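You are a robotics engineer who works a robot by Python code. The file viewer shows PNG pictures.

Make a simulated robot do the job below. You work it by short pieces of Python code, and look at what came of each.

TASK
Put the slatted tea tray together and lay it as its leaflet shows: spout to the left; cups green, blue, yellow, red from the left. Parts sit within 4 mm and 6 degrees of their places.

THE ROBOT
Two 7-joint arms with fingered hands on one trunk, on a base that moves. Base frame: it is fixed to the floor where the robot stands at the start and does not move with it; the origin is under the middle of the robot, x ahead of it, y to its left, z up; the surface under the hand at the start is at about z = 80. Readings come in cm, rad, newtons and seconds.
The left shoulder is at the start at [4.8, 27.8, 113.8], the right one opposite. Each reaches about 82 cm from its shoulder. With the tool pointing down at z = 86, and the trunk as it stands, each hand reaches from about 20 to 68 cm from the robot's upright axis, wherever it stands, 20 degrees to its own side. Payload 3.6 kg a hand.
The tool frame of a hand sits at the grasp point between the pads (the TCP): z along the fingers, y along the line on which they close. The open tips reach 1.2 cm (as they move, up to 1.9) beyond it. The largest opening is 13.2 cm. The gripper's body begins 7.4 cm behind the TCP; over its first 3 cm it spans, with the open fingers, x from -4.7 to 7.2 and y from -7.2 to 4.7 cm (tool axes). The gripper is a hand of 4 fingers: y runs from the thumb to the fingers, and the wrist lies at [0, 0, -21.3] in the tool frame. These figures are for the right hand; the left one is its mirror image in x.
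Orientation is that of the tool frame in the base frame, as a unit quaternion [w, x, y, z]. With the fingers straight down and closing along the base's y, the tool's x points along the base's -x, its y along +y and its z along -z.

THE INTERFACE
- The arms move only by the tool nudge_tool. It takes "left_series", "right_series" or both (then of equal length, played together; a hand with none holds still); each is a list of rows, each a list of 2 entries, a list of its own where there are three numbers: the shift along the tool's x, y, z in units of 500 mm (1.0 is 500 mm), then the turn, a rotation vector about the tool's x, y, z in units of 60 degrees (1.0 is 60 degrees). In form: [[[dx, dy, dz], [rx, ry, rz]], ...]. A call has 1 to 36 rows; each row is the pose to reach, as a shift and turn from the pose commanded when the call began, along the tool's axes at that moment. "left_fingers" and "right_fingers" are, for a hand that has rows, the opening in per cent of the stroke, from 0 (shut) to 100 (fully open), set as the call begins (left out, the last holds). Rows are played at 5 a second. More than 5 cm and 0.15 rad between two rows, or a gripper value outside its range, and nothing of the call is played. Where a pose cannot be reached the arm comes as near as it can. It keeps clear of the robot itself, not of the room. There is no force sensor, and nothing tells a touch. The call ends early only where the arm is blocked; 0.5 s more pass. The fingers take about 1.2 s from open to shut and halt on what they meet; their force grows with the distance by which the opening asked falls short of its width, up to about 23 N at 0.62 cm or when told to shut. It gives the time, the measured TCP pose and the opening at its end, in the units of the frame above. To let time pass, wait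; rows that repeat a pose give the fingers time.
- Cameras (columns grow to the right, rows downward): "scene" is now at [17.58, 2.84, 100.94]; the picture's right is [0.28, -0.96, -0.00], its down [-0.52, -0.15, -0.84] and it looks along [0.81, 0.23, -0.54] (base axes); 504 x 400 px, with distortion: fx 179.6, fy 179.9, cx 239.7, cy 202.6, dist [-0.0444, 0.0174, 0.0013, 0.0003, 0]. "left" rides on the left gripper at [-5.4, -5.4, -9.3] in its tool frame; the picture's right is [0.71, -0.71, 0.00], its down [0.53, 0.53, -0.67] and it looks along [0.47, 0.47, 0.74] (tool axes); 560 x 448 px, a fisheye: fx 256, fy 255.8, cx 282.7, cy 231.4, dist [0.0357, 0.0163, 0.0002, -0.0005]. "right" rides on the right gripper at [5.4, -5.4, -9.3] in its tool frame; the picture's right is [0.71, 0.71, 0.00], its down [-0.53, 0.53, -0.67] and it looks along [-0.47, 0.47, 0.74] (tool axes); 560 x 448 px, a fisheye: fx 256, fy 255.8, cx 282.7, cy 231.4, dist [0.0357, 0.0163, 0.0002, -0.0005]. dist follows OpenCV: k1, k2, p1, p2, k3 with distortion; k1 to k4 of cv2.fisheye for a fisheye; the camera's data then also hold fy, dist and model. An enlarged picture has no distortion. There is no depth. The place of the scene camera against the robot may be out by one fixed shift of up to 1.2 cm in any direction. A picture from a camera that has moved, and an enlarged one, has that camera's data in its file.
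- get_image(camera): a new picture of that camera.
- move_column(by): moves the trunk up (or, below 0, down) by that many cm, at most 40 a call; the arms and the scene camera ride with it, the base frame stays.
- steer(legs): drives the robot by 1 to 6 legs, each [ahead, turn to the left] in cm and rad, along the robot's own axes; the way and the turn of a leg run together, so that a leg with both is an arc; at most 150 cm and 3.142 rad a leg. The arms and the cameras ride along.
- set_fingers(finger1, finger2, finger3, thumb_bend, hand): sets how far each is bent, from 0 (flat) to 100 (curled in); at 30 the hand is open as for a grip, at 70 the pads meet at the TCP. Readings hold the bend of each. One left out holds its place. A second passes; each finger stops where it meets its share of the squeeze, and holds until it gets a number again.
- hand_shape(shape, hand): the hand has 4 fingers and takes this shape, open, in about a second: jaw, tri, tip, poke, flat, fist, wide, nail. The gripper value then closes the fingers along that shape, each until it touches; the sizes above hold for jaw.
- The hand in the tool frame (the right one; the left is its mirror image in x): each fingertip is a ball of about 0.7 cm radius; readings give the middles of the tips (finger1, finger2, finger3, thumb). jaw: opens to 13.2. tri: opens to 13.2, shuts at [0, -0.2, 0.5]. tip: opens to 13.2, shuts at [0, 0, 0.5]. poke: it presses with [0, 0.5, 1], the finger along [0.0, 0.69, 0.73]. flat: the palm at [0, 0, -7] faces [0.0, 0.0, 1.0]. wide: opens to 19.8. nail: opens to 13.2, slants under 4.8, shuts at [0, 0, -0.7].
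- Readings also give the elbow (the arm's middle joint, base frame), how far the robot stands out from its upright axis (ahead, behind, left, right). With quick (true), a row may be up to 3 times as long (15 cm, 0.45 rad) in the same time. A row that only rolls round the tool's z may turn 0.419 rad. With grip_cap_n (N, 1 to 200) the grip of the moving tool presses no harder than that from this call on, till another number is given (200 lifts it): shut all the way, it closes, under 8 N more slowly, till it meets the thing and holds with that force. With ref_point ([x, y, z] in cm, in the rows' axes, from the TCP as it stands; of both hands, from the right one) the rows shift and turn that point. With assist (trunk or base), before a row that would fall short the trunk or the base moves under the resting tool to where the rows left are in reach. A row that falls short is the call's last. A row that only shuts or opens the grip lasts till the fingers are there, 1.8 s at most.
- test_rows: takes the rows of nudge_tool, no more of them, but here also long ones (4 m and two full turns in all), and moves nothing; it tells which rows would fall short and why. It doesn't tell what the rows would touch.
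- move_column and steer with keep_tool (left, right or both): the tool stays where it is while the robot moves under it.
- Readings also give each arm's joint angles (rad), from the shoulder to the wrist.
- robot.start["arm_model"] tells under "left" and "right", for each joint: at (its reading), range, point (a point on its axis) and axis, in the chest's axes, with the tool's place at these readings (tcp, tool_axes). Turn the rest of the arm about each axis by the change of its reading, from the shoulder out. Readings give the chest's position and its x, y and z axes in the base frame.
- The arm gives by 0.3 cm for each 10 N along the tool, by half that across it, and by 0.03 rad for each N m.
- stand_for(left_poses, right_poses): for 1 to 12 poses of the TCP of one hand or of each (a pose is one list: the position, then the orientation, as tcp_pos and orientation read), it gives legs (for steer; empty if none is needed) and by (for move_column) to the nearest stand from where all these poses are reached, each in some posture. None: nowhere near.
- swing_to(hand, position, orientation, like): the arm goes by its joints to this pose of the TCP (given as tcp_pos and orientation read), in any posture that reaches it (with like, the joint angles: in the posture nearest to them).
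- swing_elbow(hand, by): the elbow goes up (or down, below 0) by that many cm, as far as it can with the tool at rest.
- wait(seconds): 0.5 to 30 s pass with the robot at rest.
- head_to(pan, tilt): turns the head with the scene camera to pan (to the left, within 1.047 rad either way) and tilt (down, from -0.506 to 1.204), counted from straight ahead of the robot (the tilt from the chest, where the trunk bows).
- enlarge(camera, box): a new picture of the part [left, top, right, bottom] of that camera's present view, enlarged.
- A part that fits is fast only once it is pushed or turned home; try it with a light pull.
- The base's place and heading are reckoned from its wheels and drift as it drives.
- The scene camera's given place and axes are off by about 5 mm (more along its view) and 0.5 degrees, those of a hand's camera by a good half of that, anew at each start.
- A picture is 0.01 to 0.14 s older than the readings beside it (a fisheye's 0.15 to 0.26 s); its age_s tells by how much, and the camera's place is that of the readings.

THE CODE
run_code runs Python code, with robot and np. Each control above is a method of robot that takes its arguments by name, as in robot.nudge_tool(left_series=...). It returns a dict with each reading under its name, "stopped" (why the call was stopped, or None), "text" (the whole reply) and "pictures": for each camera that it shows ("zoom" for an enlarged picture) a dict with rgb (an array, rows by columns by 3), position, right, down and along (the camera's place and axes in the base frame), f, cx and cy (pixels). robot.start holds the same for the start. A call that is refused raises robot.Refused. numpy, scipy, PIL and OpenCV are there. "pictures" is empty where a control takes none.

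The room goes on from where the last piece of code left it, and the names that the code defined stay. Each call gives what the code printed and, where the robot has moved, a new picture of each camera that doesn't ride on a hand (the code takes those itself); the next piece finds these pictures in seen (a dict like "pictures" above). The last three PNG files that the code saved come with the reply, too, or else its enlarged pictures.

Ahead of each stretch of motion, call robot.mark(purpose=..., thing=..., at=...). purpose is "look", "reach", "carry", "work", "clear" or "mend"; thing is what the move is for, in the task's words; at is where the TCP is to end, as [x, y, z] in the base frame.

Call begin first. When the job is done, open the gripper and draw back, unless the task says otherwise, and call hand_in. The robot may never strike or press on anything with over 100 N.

Request:
begin()

```text
The code runs in /workdir/runs/start0.
t: 0.0
left_tcp_pos: [47.88, 32.54, 108.26]
left_orientation: [-0.001, -0.001, 1.0, 0.0]
left_grip_width: 13.2
left_shape: jaw
left_bend: [30.0, 30.0, 30.0, 30.0]
left_fingertips: [[-7.32, 0.01, 0.49], [0.0, 7.26, 0.48], [7.28, 0.0, 0.48], [-0.03, -7.3, 0.45]]
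left_joint angles: [1.381, 1.126, -0.757, 1.597, -1.482, 2.011, -0.773]
left_elbow: [27.41, 49.18, 117.17]
right_tcp_pos: [47.99, -5.39, 101.59]
right_orientation: [-0.001, 0.0, 1.0, 0.0]
right_grip_width: 13.19
right_shape: jaw
right_bend: [30.0, 30.0, 30.0, 30.0]
right_fingertips: [[7.2, 0.07, 0.49], [0.04, 7.28, 0.49], [-7.17, 0.0, 0.47], [-0.09, -7.25, 0.52]]
right_joint angles: [1.614, 0.52, -1.072, 1.421, -1.532, 1.785, 2.806]
right_elbow: [35.96, -30.78, 116.72]
trunk travel left (down, up): [-40.0, 27.6]
robot x, y, heading: [0.04, 0.31, 0.0]
stands out: [56.1, 25.0, 56.5, 37.6]
chest position: [0.93, -0.04, 112.24]
chest axes: [[0.9992, 0.0, -0.039], [0.0, 1.0, 0.0], [0.039, 0.0, 0.9992]]
head pan, tilt: [0.279, 0.565]
at 0 s; pictures: scene
```

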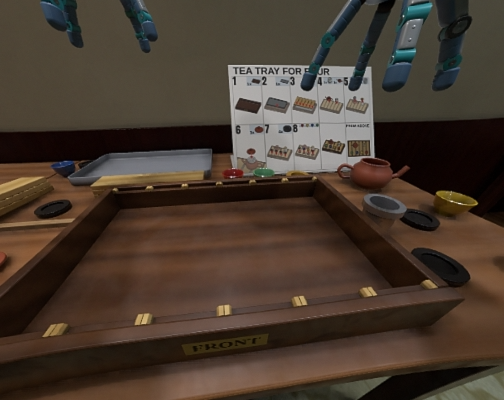

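```python
from PIL import Image
import json
print({k:v for k,v in robot.start.items() if k not in('pictures','text')})
def save(p,name,scale=1):
    im=Image.fromarray(p['rgb'])
    if scale!=1: im=im.resize((int(im.width*scale),int(im.height*scale)),Image.LANCZOS)
    im.save(name)
r=robot.enlarge(camera='scene',box=[222,58,382,182])
print(r['text']); print({k:v for k,v in r['pictures']['zoom'].items() if k!='rgb'}, r['pictures']['zoom']['rgb'].shape)
save(r['pictures']['zoom'],'z.png')
L=robot.get_image(camera='left'); R=robot.get_image(camera='right')
print({k:v for k,v in L['pictures']['left'].items() if k!='rgb'})
save(L['pictures']['left'],'l.png',2); save(R['pictures']['right'],'r.png',2)
```

```text
{'stopped': None, 't': 0.0, 'left_tcp_pos': [47.88, 32.54, 108.26], 'left_orientation': [-0.001, -0.001, 1.0, 0.0], 'left_grip_width': 13.2, 'left_shape': 'jaw', 'left_bend': [30.0, 30.0, 30.0, 30.0], 'left_fingertips': [[-7.32, 0.01, 0.49], [0.0, 7.26, 0.48], [7.28, 0.0, 0.48], [-0.03, -7.3, 0.45]], 'left_joint angles': [1.381, 1.126, -0.757, 1.597, -1.482, 2.011, -0.773], 'left_elbow': [27.41, 49.18, 117.17], 'right_tcp_pos': [47.99, -5.39, 101.59], 'right_orientation': [-0.001, 0.0, 1.0, 0.0], 'right_grip_width': 13.19, 'right_shape': 'jaw', 'right_bend': [30.0, 30.0, 30.0, 30.0], 'right_fingertips': [[7.2, 0.07, 0.49], [0.04, 7.28, 0.49], [-7.17, 0.0, 0.47], [-0.09, -7.25, 0.52]], 'right_joint angles': [1.614, 0.52, -1.072, 1.421, -1.532, 1.785, 2.806], 'right_elbow': [35.96, -30.78, 116.72], 'trunk travel left (down, up)': [-40.0, 27.6], 'robot x, y, heading': [0.04, 0.31, 0.0], 'stands out': [56.1, 25.0, 56.5, 37.6], 'chest position': [0.93, -0.04, 112.24], 'chest axes': [[0.9992, 0.0, -0.039], [0.0, 1.0, 0.0], [0.039, 0.0, 0.9992]], 'head pan, tilt': [0.279, 0.565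], 'arm_model': {'left': {'at': [1.38073, 1.12644, -0.75817, 1.59733, -1.48109, 2.01062, -0.77388], 'range': [[-1.15192, 2.96706], [-0.40143, 2.56563], [-2.56563, 2.56563], [0.03491, 2.51327], [-2.86234, 2.86234], [-2.00713, 2.00713], [-3.00197, 3.00197]], 'point': [[1.88, 21.45, 0.15], [3.85, 27.77, 1.71], [10.08, 34.71, 2.6], [26.45, 49.05, 6.02], [34.11, 45.2, 10.48], [46.17, 32.53, 19.3], [46.38, 32.53, 13.8]], 'axis': [[0.0003, -0.9553, -0.2956], [0.188, -0.2902, 0.9383], [-0.6652, -0.7405, -0.0958], [0.3955, -0.2406, -0.8864], [-0.6155, 0.6469, -0.4502], [0.7144, 0.6992, 0.0279], [-0.0391, 0.0, 0.9992]], 'slides': [False, False, False, False, False, False, False], 'tcp': [47.0, 32.53, -1.98], 'tool_axes': [[-0.9992, -0.0003, -0.0391], [-0.0003, 1.0, 0.0], [0.0391, 0.0, -0.9992]]}, 'right': {'at': [1.61478, 0.51993, -1.07216, 1.4214, -1.53292, 1.78477, 2.80597], 'range': [[-1.15192, 2.96706], [-0.40143, 2.56563], [-2.56563, 2.56563], [0.03491, 2.51327], [-2.86234, 2.86234], [-2.00713, 2.00713], [-3.00197, 3.00197]], 'point': [[1.88, -21.46, 0.15], [3.88, -27.65, 2.15], [13.01, -29.48, 3.15], [34.8, -30.95, 6.09], [40.42, -23.43, 8.38], [46.56, -5.36, 12.78], [46.77, -5.36, 7.28]], 'axis': [[-0.0003, -0.9554, 0.2955], [0.0449, -0.2952, -0.9544], [0.9749, -0.1958, 0.1064], [-0.1438, -0.1879, 0.9716], [0.3134, 0.9226, 0.2248], [-0.9435, 0.3294, -0.0369], [0.0391, 0.0001, -0.9992]], 'slides': [False, False, False, False, False, False, False], 'tcp': [47.39, -5.36, -8.49], 'tool_axes': [[-0.9992, 0.0001, -0.0391], [0.0001, 1.0, 0.0001], [0.0391, 0.0001, -0.9992]]}}}
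3.06 times; it has an f, cx and cy of its own
{'position': array([ 17.58,   2.84, 100.94]), 'right': array([ 2.762e-01, -9.611e-01, -2.000e-04]), 'down': array([-0.5164, -0.1482, -0.8434]), 'along': array([ 0.8106,  0.2331, -0.5372]), 'f': 549.4, 'cx': 55.4, 'cy': 457.3, 'age_s': 0.052} (396, 504, 3)
{'position': array([ 53.3 ,  27.12, 117.6 ]), 'right': array([-7.062e-01, -7.080e-01,  1.000e-04]), 'down': array([-0.5264,  0.5251,  0.6687]), 'along': array([-0.4734,  0.4722, -0.7436]), 'f': 256.0, 'cx': 282.7, 'cy': 231.4, 'fy': 255.8, 'dist': array([ 0.0357,  0.0163,  0.0002, -0.0005]), 'model': 'fisheye', 'age_s': 0.199}
at 0 s; pictures: z.png, l.png, r.png
```

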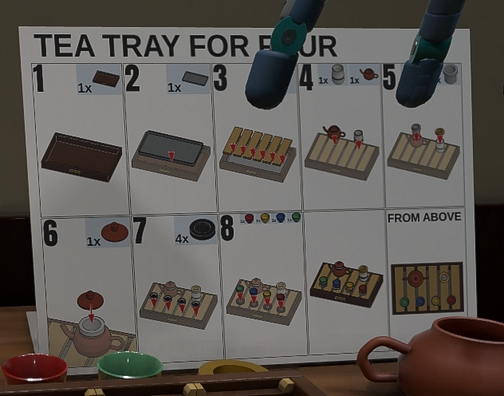

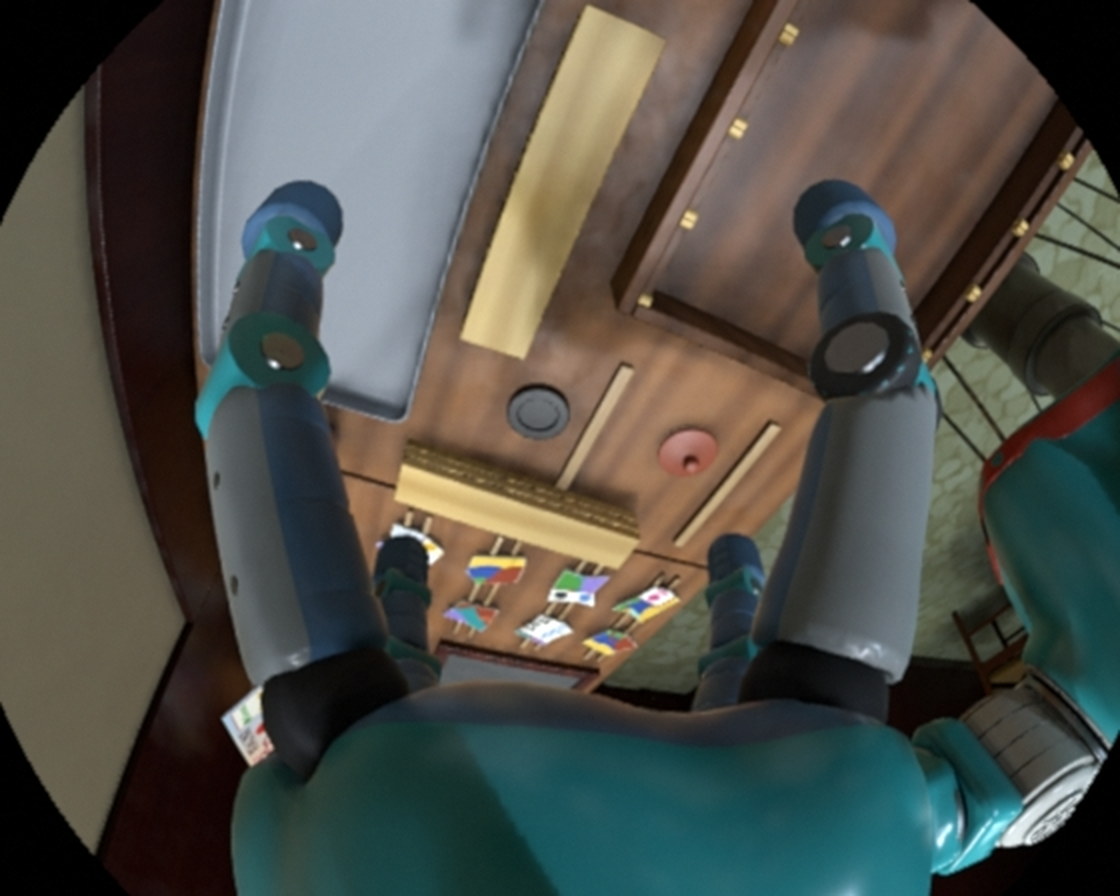

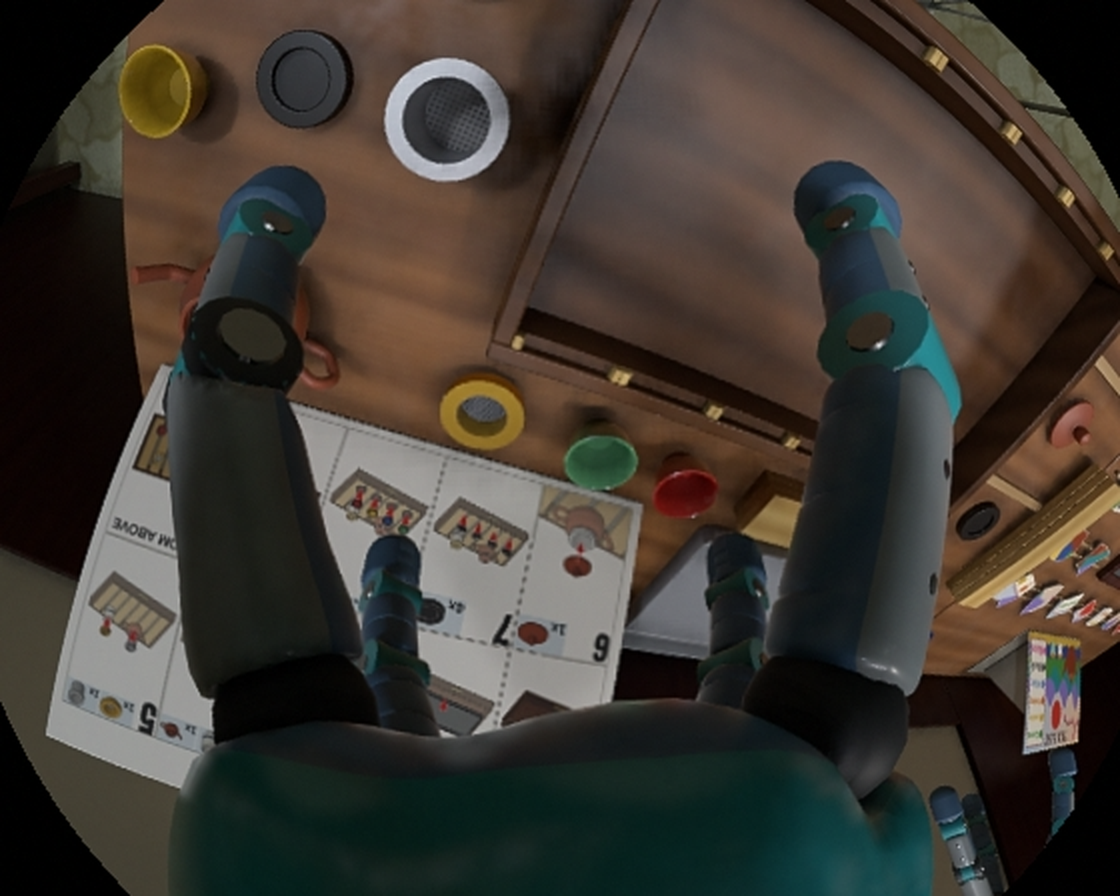

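```python
def zoom(cam,box,name=None,scale=2):
    r=robot.enlarge(camera=cam,box=[int(b) for b in box]); p=r['pictures']['zoom']
    if name: save(p,name,scale)
    return p
a=zoom('scene',[228,70,304,130],'a.png')
b=zoom('scene',[296,70,376,130],'b.png')
c=zoom('scene',[228,118,304,180],'c.png')
```

```text
at 0 s; pictures: a.png, b.png, c.png
```

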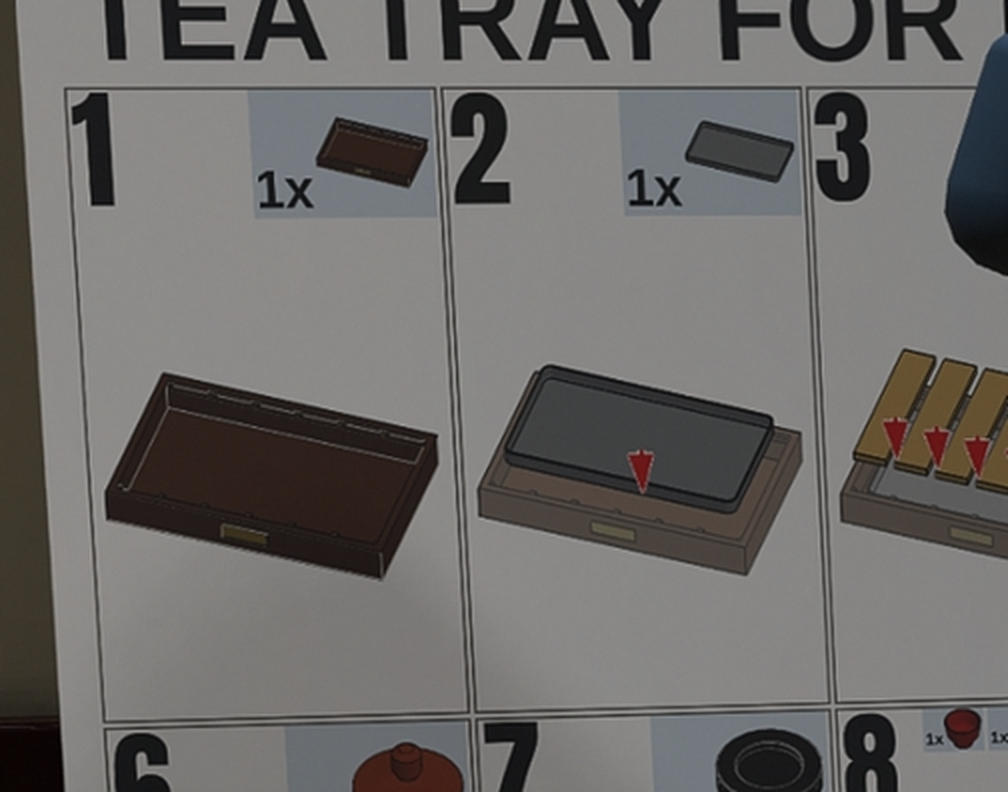

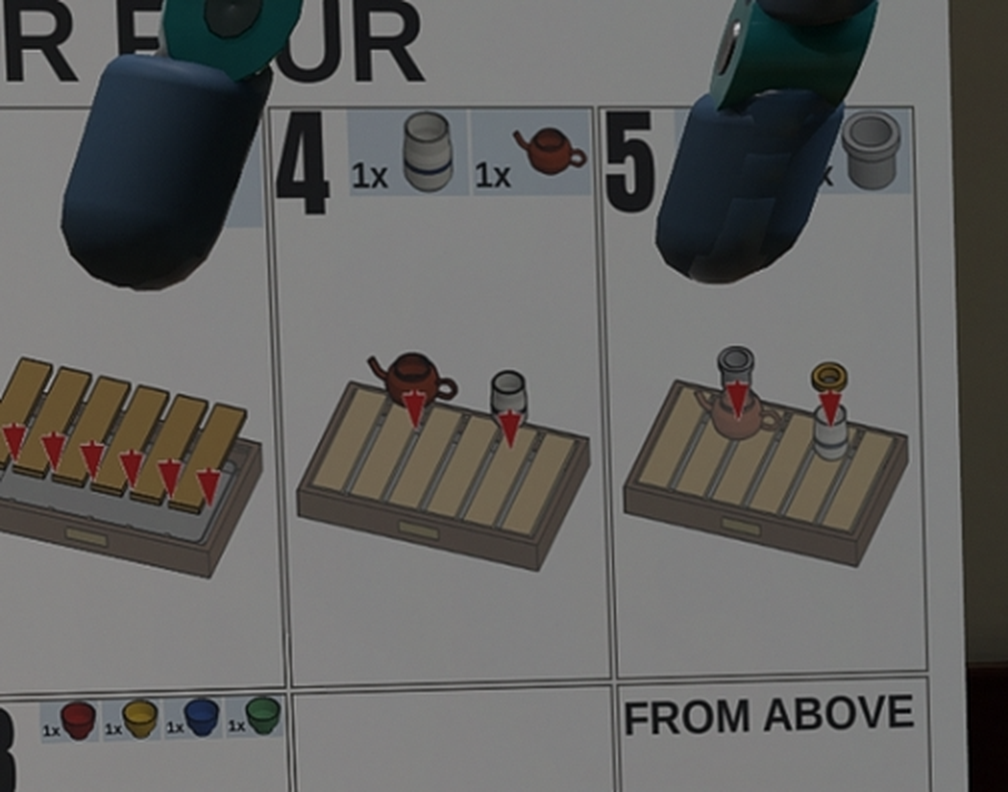

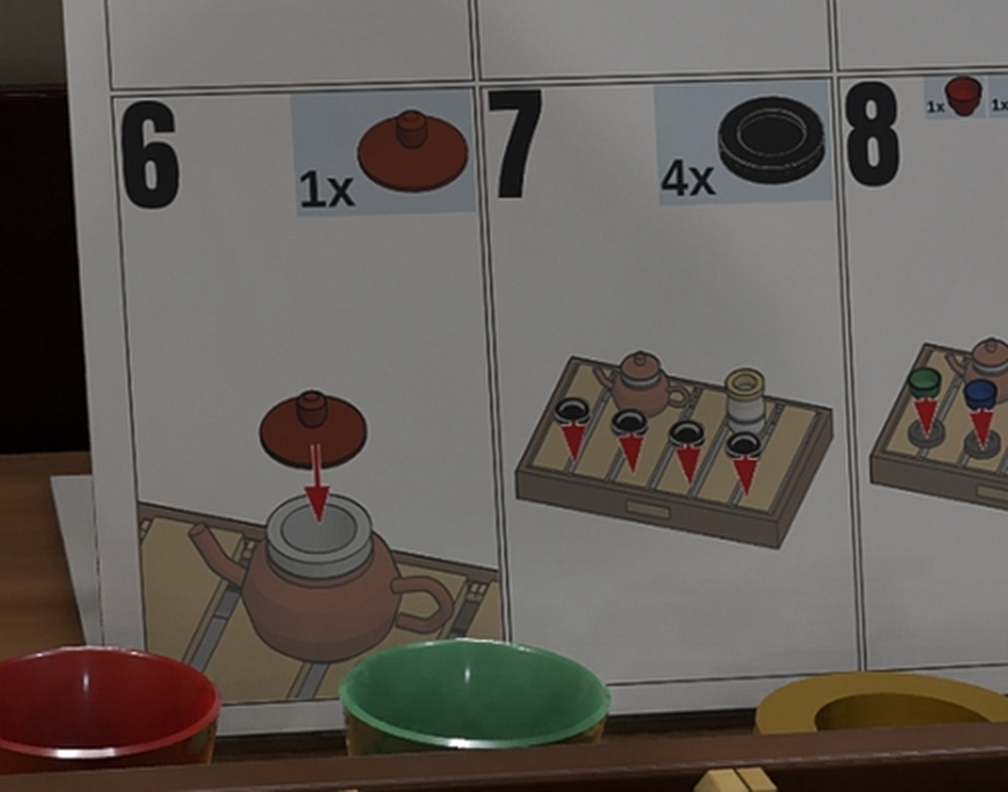

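```python
d=zoom('scene',[296,112,376,176],'d.png')
e=zoom('scene',[340,134,378,164],'e.png')
f=zoom('scene',[316,134,352,162],'f.png')
```

```text
at 0 s; pictures: d.png, e.png, f.png
```

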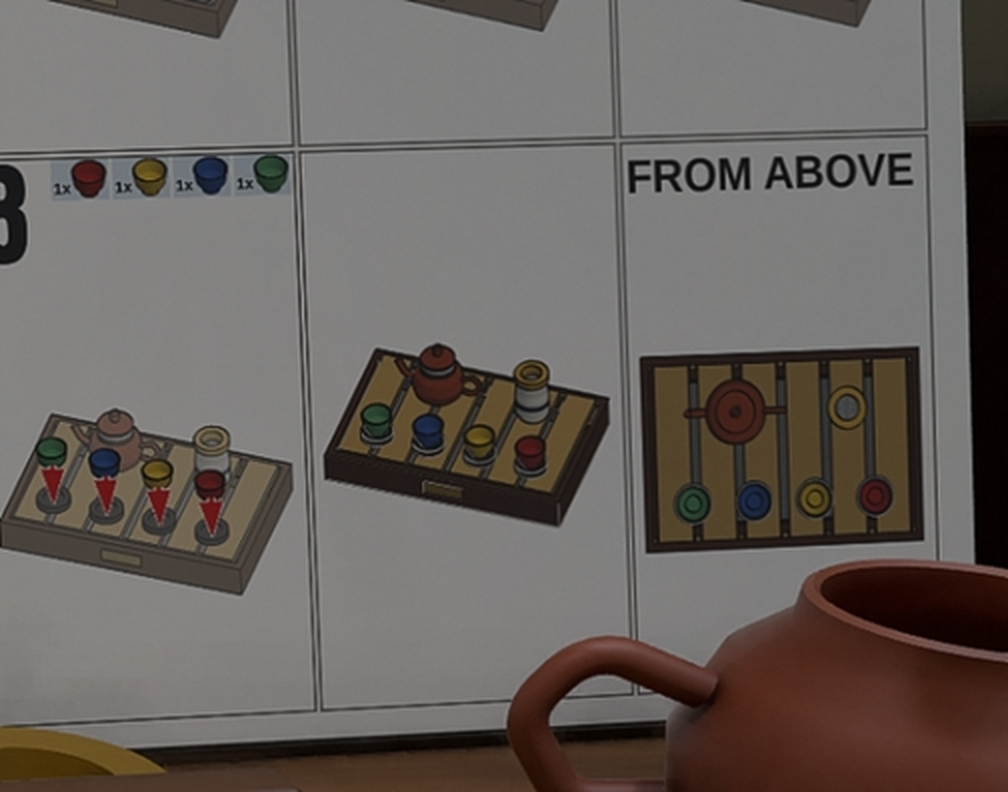

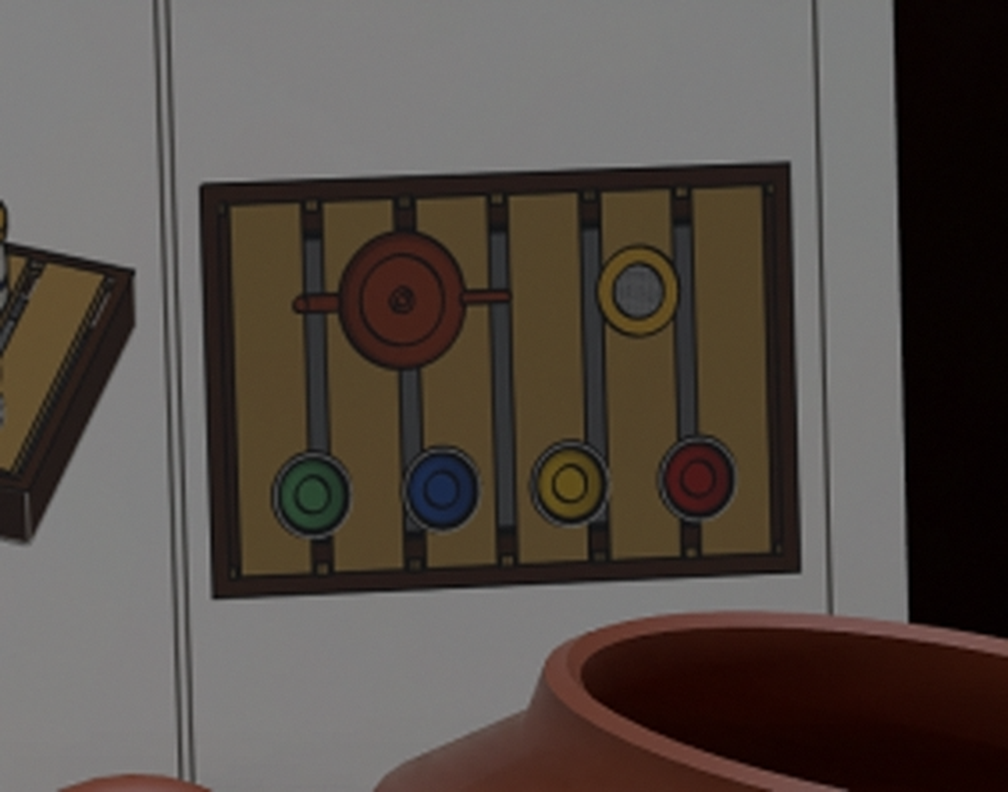

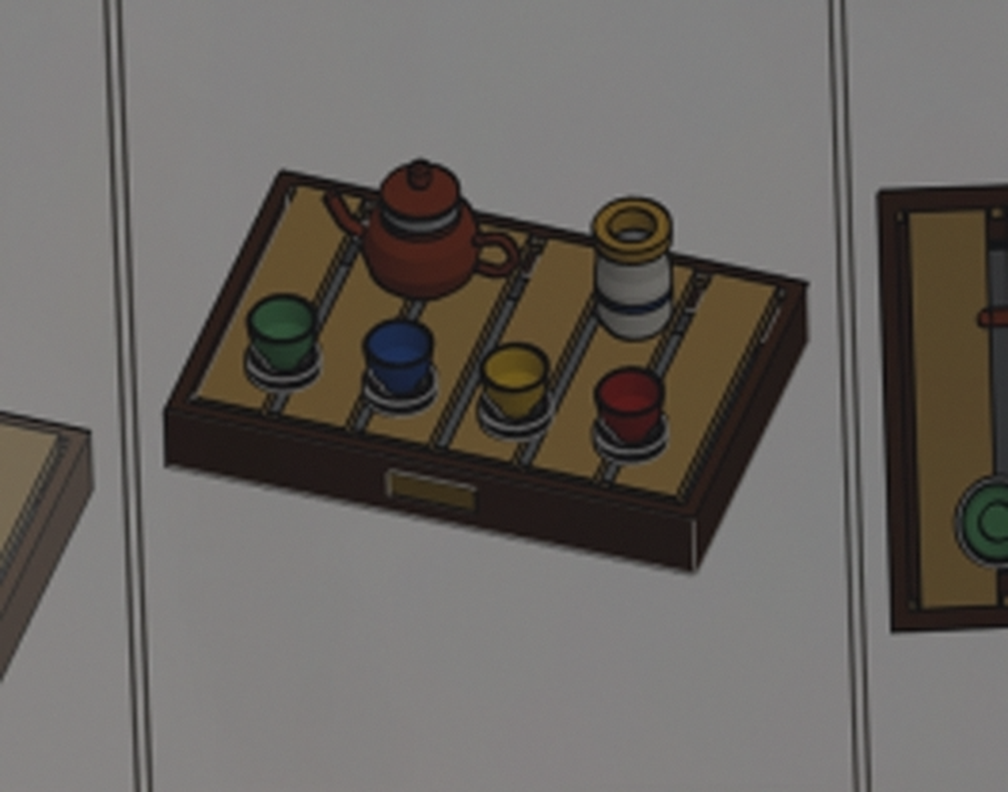

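```python
import cv2
from scipy.spatial.transform import Rotation as Rot, Slerp
np.set_printoptions(precision=2,suppress=True,linewidth=150)
S0=robot.get_image(camera='scene')['pictures']['scene']
L0=L['pictures']['left']; R0=R['pictures']['right']
print({k:v for k,v in S0.items() if k!='rgb'})
def camR(p):
    M=np.array([p['right'],p['down'],p['along']],float)
    U,_,Vt=np.linalg.svd(M); return U@Vt
def proj(p,P):
    P=np.asarray(P,float); sh=P.shape[:-1]; P=P.reshape(-1,3)
    C=(P-np.array(p['position']))@camR(p).T
    fx=p['f']; fy=p.get('fy',fx); d=p.get('dist',None)
    if p.get('model')=='fisheye':
        r=np.hypot(C[:,0],C[:,1]); th=np.arctan2(r,C[:,2])
        td=th*(1+d[0]*th**2+d[1]*th**4+d[2]*th**6+d[3]*th**8)
        s=td/np.maximum(r,1e-9); x=C[:,0]*s; y=C[:,1]*s
        bad=th>1.5
    else:
        x=C[:,0]/C[:,2]; y=C[:,1]/C[:,2]; bad=C[:,2]<=0.01
        if d is not None and len(d)>=5:
            r2=x*x+y*y; k=1+d[0]*r2+d[1]*r2**2+d[4]*r2**3
            x,y=x*k+2*d[2]*x*y+d[3]*(r2+2*x*x), y*k+d[2]*(r2+2*y*y)+2*d[3]*x*y
    uv=np.stack([fx*x+p['cx'],fy*y+p['cy']],1); uv[bad]=-1e4
    return uv.reshape(sh+(2,))
def ray(p,uv):
    uv=np.asarray(uv,float); sh=uv.shape[:-1]; uv=uv.reshape(-1,2)
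    fx=p['f']; fy=p.get('fy',fx); d=p.get('dist',None)
    x=(uv[:,0]-p['cx'])/fx; y=(uv[:,1]-p['cy'])/fy
    if p.get('model')=='fisheye':
        td=np.hypot(x,y); th=td.copy()
        for i in range(30): th=td/(1+d[0]*th**2+d[1]*th**4+d[2]*th**6+d[3]*th**8)
        s=np.sin(th)/np.maximum(td,1e-9); C=np.stack([x*s,y*s,np.cos(th)],1)
    else:
        if d is not None and len(d)>=5:
            x0,y0=x.copy(),y.copy()
            for i in range(40):
                r2=x*x+y*y; k=1+d[0]*r2+d[1]*r2**2+d[4]*r2**3
                x,y=(x0-2*d[2]*x*y-d[3]*(r2+2*x*x))/k,(y0-d[2]*(r2+2*y*y)-2*d[3]*x*y)/k
        C=np.stack([x,y,np.ones_like(x)],1); C/=np.linalg.norm(C,axis=1)[:,None]
    return (C@camR(p)).reshape(sh+(3,))
def onz(p,uv,z):
    D=ray(p,uv); o=np.array(p['position'])
    return o+D*((z-o[2])/D[...,2])[...,None]
def tri(obs):
    A=np.zeros((3,3)); b=np.zeros(3)
    for p,uv in obs:
        d=ray(p,uv); M=np.eye(3)-np.outer(d,d); A+=M; b+=M@np.array(p['position'])
    X=np.linalg.solve(A,b)
    return X,[float(np.round(np.linalg.norm(np.cross(X-np.array(p['position']),ray(p,uv))),2)) for p,uv in obs]
def ortho(p,z,xr,yr,ppc=10,grid=5,gain=1.0,name=None):
    # picture: up = +x, left = +y
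    xs=xr[1]-(np.arange(int((xr[1]-xr[0])*ppc))+0.5)/ppc; ys=yr[1]-(np.arange(int((yr[1]-yr[0])*ppc))+0.5)/ppc
    X,Y=np.meshgrid(xs,ys,indexing='ij'); uv=proj(p,np.stack([X,Y,np.full_like(X,z)],-1)).astype(np.float32)
    im=cv2.remap(p['rgb'],uv[...,0],uv[...,1],cv2.INTER_CUBIC)
    im=np.clip(im.astype(float)*gain,0,255).astype(np.uint8)
    if grid:
        ov=im.copy()
        for x in np.arange(np.ceil(xr[0]/grid)*grid,xr[1],grid):
            r=int(round((xr[1]-x)*ppc-0.5)); cv2.line(ov,(0,r),(im.shape[1],r),(0,255,255),1)
        for y in np.arange(np.ceil(yr[0]/grid)*grid,yr[1],grid):
            c=int(round((yr[1]-y)*ppc-0.5)); cv2.line(ov,(c,0),(c,im.shape[0]),(0,255,255),1)
        im=cv2.addWeighted(im,0.75,ov,0.25,0)
        for x in np.arange(np.ceil(xr[0]/grid)*grid,xr[1],grid):
            cv2.putText(im,'%g'%x,(2,int((xr[1]-x)*ppc)-2),0,0.4,(255,255,255),1)
        for y in np.arange(np.ceil(yr[0]/grid)*grid,yr[1],grid):
            cv2.putText(im,'%g'%y,(int((yr[1]-y)*ppc)+2,12),0,0.4,(255,255,255),1)
    if name: Image.fromarray(im).save(name)
    return im
_=ortho(S0,80,(15,95),(-50,80),9,name='a.png',gain=1.4)
_=ortho(L0,80,(15,95),(-50,80),9,name='b.png')
_=ortho(R0,80,(15,95),(-50,80),9,name='c.png')
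```

```text
{'position': array([ 17.58,   2.84, 100.94]), 'right': array([ 0.28, -0.96, -0.  ]), 'down': array([-0.52, -0.15, -0.84]), 'along': array([ 0.81,  0.23, -0.54]), 'f': 179.6, 'cx': 239.7, 'cy': 202.6, 'fy': 179.9, 'dist': array([-0.04,  0.02,  0.  ,  0.  ,  0.  ]), 'model': 'radial', 'age_s': 0.052}
at 0 s; pictures: a.png, b.png, c.png
```

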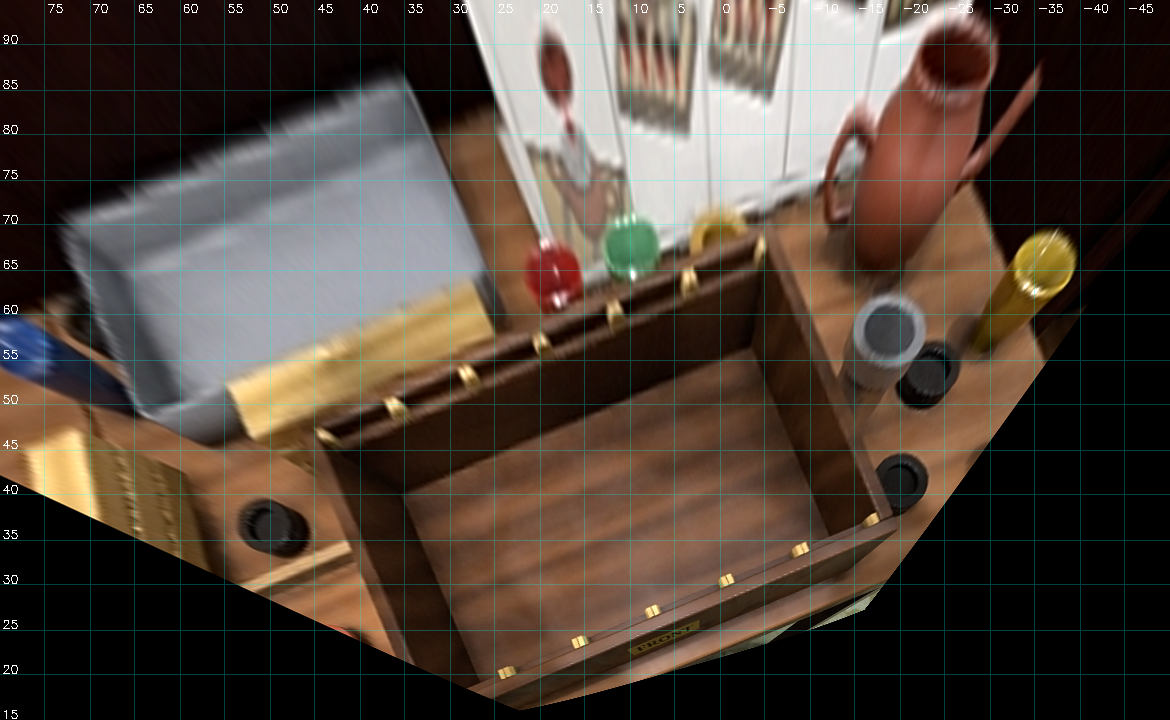

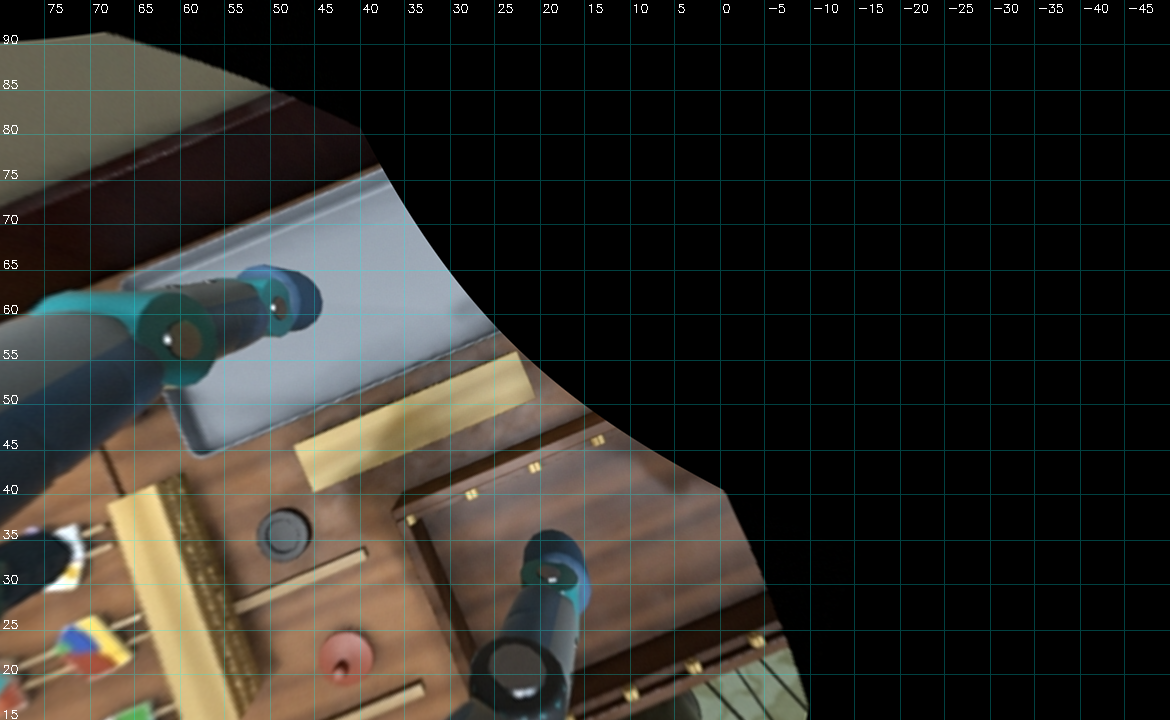

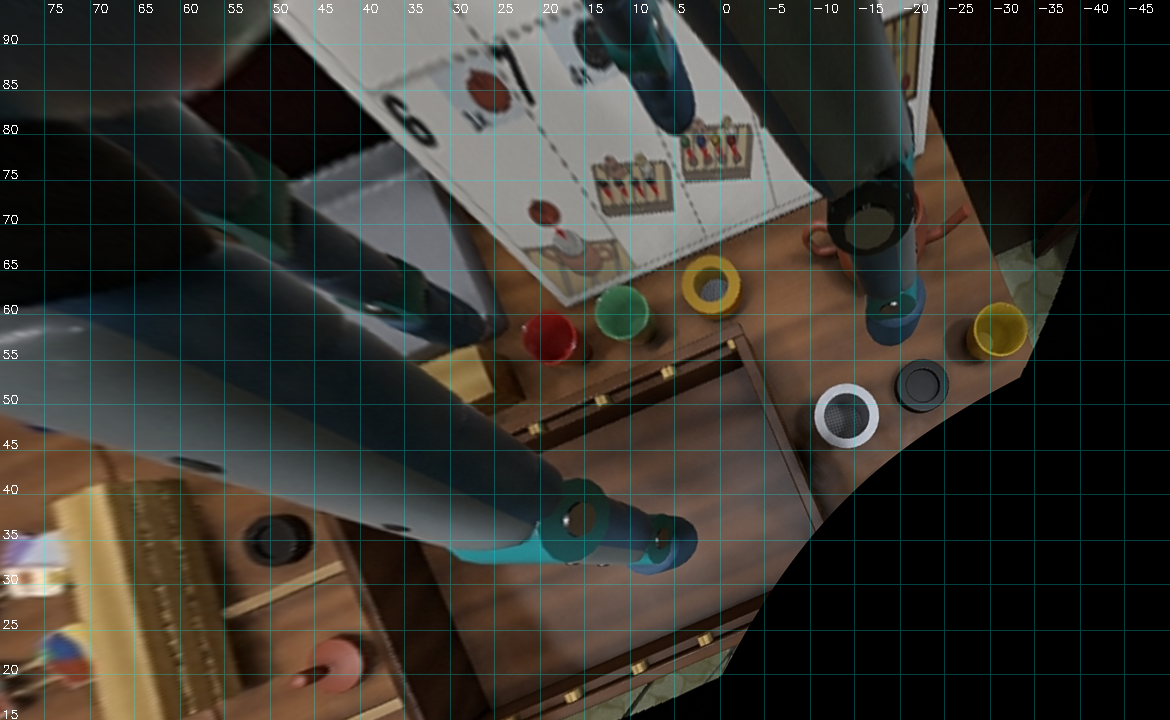

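```python
robot.mark(purpose="look",thing="tea tray parts on the right",at=[47.99,-5.39,101.59])
r=robot.head_to(pan=-0.55,tilt=0.65)
S1=r['pictures']['scene'] if 'scene' in r['pictures'] else robot.get_image(camera='scene')['pictures']['scene']
print(r['text'])
print({k:v for k,v in S1.items() if k!='rgb'})
save(S1,'a.png',2)
```

```text
t: 1.6
left_tcp_pos: [47.9, 32.51, 108.26]
left_orientation: [-0.001, -0.001, 1.0, 0.0]
left_grip_width: 13.2
left_shape: jaw
left_bend: [30.0, 30.0, 30.0, 30.0]
left_fingertips: [[-7.32, 0.01, 0.49], [0.0, 7.26, 0.48], [7.28, 0.0, 0.48], [-0.03, -7.3, 0.45]]
left_joint angles: [1.382, 1.126, -0.759, 1.595, -1.482, 2.011, -0.775]
left_elbow: [27.5, 48.95, 117.56]
right_tcp_pos: [48.01, -5.42, 101.61]
right_orientation: [-0.001, 0.0, 1.0, 0.0]
right_grip_width: 13.19
right_shape: jaw
right_bend: [30.0, 30.0, 30.0, 30.0]
right_fingertips: [[7.2, 0.07, 0.49], [0.04, 7.28, 0.49], [-7.17, 0.0, 0.47], [-0.09, -7.25, 0.52]]
right_joint angles: [1.614, 0.52, -1.072, 1.421, -1.532, 1.785, 2.805]
right_elbow: [35.81, -31.29, 116.99]
trunk travel left (down, up): [-40.0, 27.6]
robot x, y, heading: [0.04, 0.31, 0.0]
stands out: [56.1, 25.0, 56.5, 37.7]
chest position: [0.93, -0.04, 112.24]
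chest axes: [[0.9992, 0.0, -0.039], [0.0, 1.0, 0.0], [0.039, 0.0, 0.9992]]
head pan, tilt: [-0.55, 0.649]
{'position': array([ 16.19,  -5.17, 100.1 ]), 'right': array([-0.52, -0.85,  0.  ]), 'down': array([-0.52,  0.32, -0.8 ]), 'along': array([ 0.68, -0.42, -0.6 ]), 'f': 179.6, 'cx': 239.7, 'cy': 202.6, 'fy': 179.9, 'dist': array([-0.04,  0.02,  0.  ,  0.  ,  0.  ]), 'model': 'radial', 'age_s': 0.037}
at 2 s; pictures: scene, a.png
```

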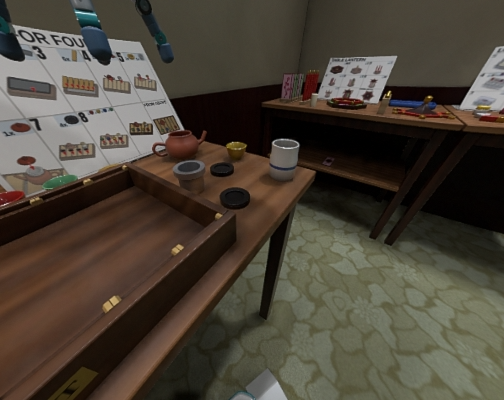

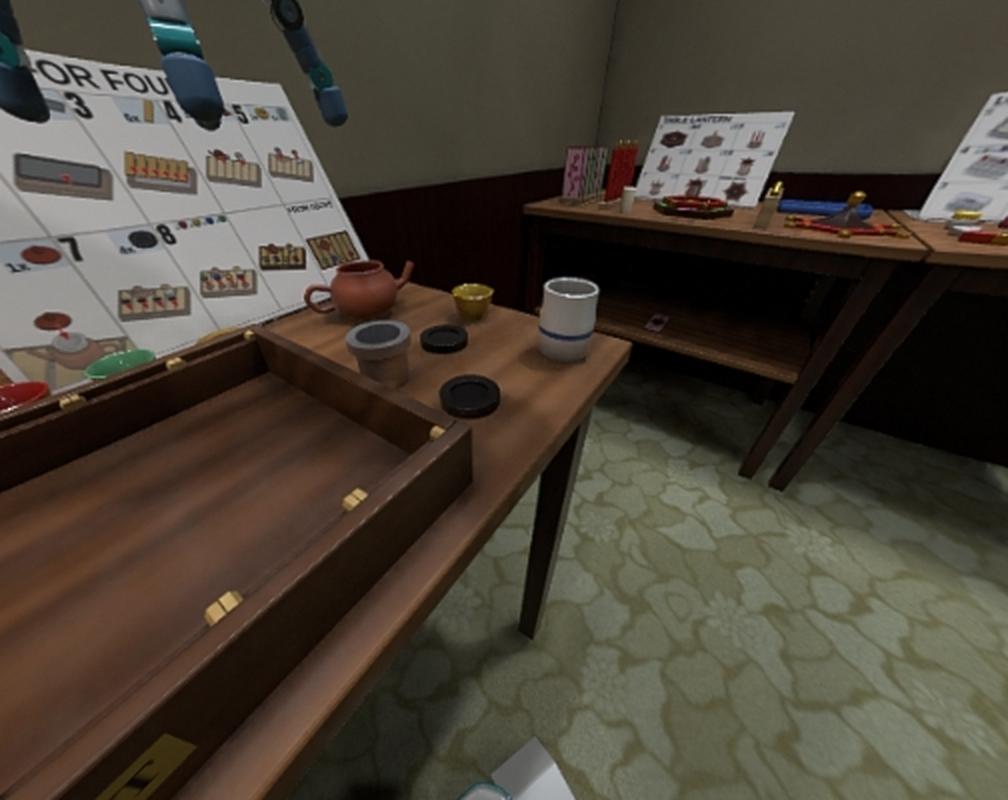

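```python
Z1={}
Z1['pot']=zoom('scene',[140,110,224,177],'a.png')
Z1['pit']=zoom('scene',[215,120,320,203],'b.png')
Z1['inf']=zoom('scene',[165,150,265,230])
Z1['leaf']=zoom('scene',[60,35,160,115],'c.png')
```

```text
at 2 s; pictures: a.png, b.png, c.png
```

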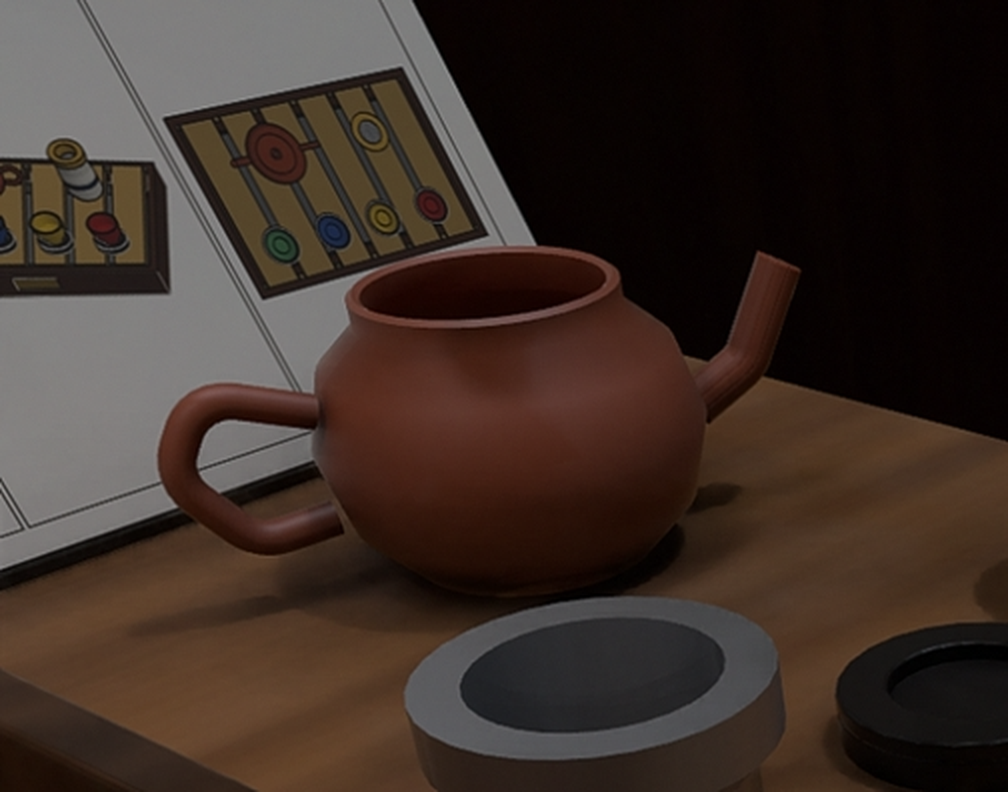

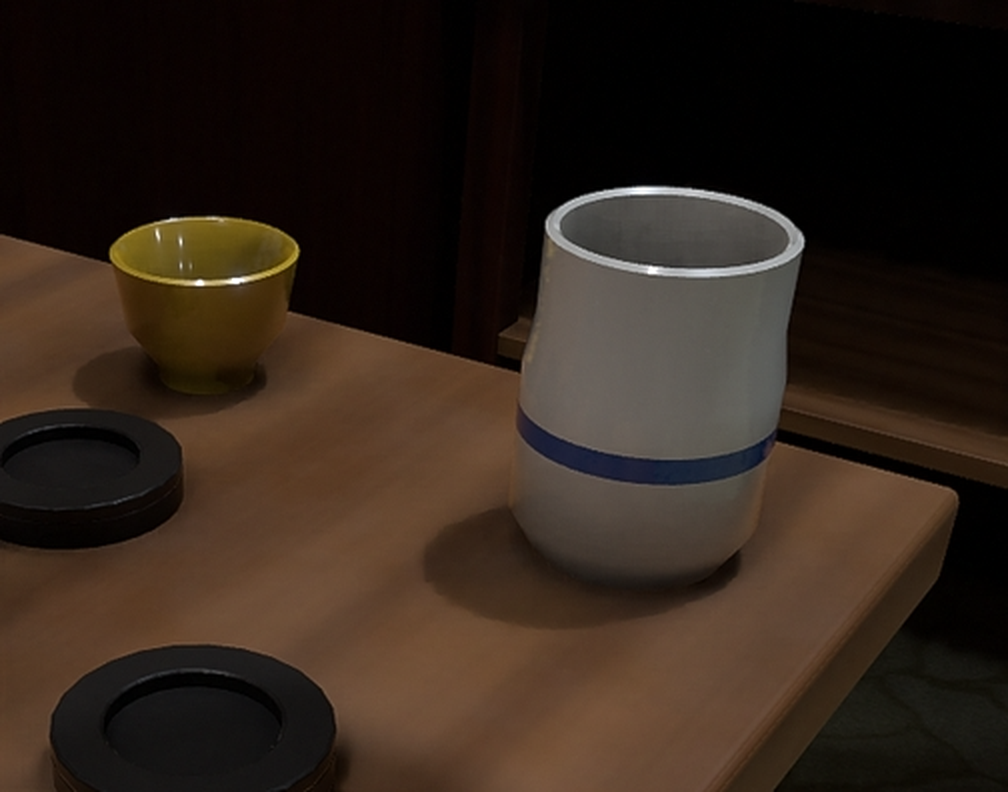

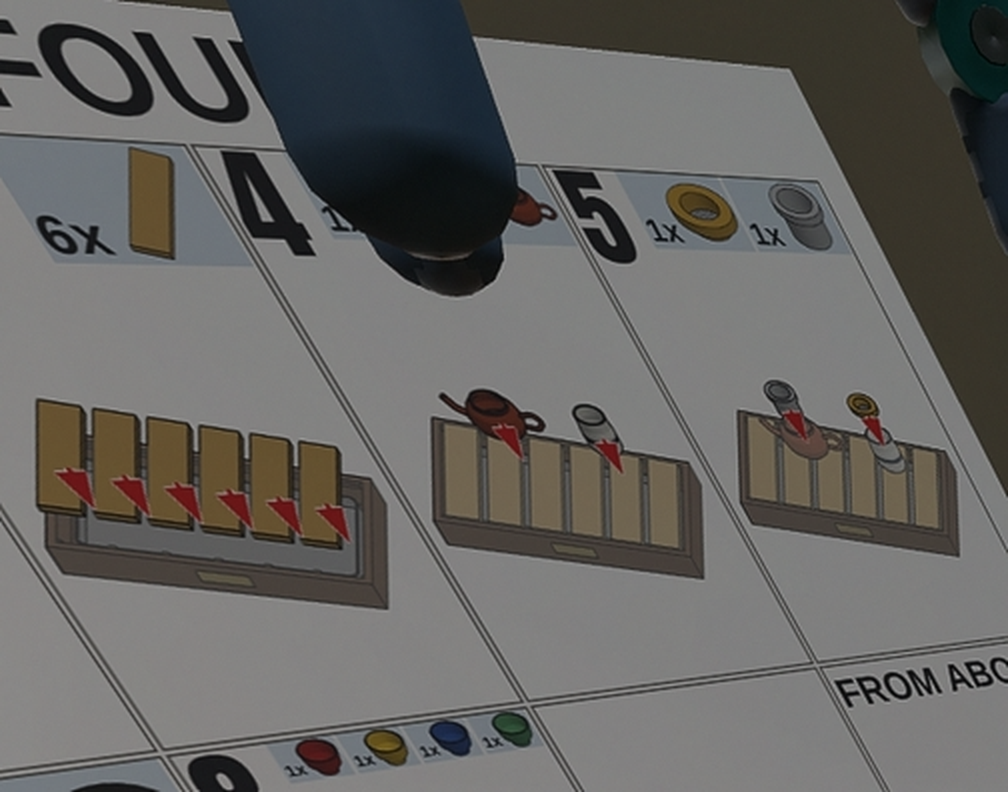

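```python
robot.mark(purpose="look",thing="slats, drip pan and parts on the left",at=[47.9,32.5,108.3])
r=robot.head_to(pan=1.0,tilt=0.55)
S2=r['pictures']['scene']
print({k:v for k,v in S2.items() if k!='rgb'})
save(S2,'a.png',2)
```

```text
Traceback (most recent call last):
  File "code7", line 4, in <module>
    S2=r['pictures']['scene']
       ~~~~~~~~~~~~~^^^^^^^^^
KeyError: 'scene'
at 4 s; pictures: scene
```

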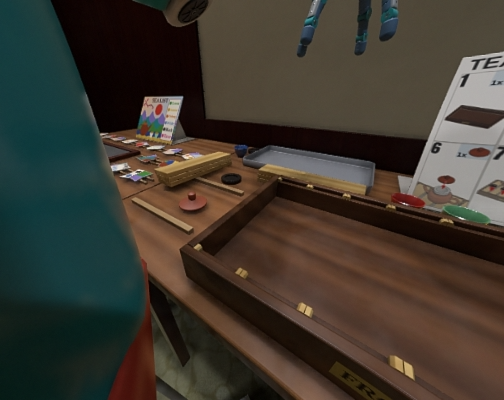

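```python
S2=seen['scene']
print({k:v for k,v in S2.items() if k!='rgb'})
Z2={}
Z2['a']=zoom('scene',[125,135,255,238],'a.png')
Z2['b']=zoom('scene',[220,125,304,192],'b.png')
Z2['c']=zoom('scene',[300,140,400,220],'c.png')
```

```text
{'position': array([ 13.3 ,   8.67, 101.09]), 'right': array([ 0.84, -0.54, -0.  ]), 'down': array([-0.28, -0.44, -0.85]), 'along': array([ 0.46,  0.72, -0.52]), 'f': 179.6, 'cx': 239.7, 'cy': 202.6, 'fy': 179.9, 'dist': array([-0.04,  0.02,  0.  ,  0.  ,  0.  ]), 'model': 'radial', 'age_s': 0.036}
at 4 s; pictures: a.png, b.png, c.png
```

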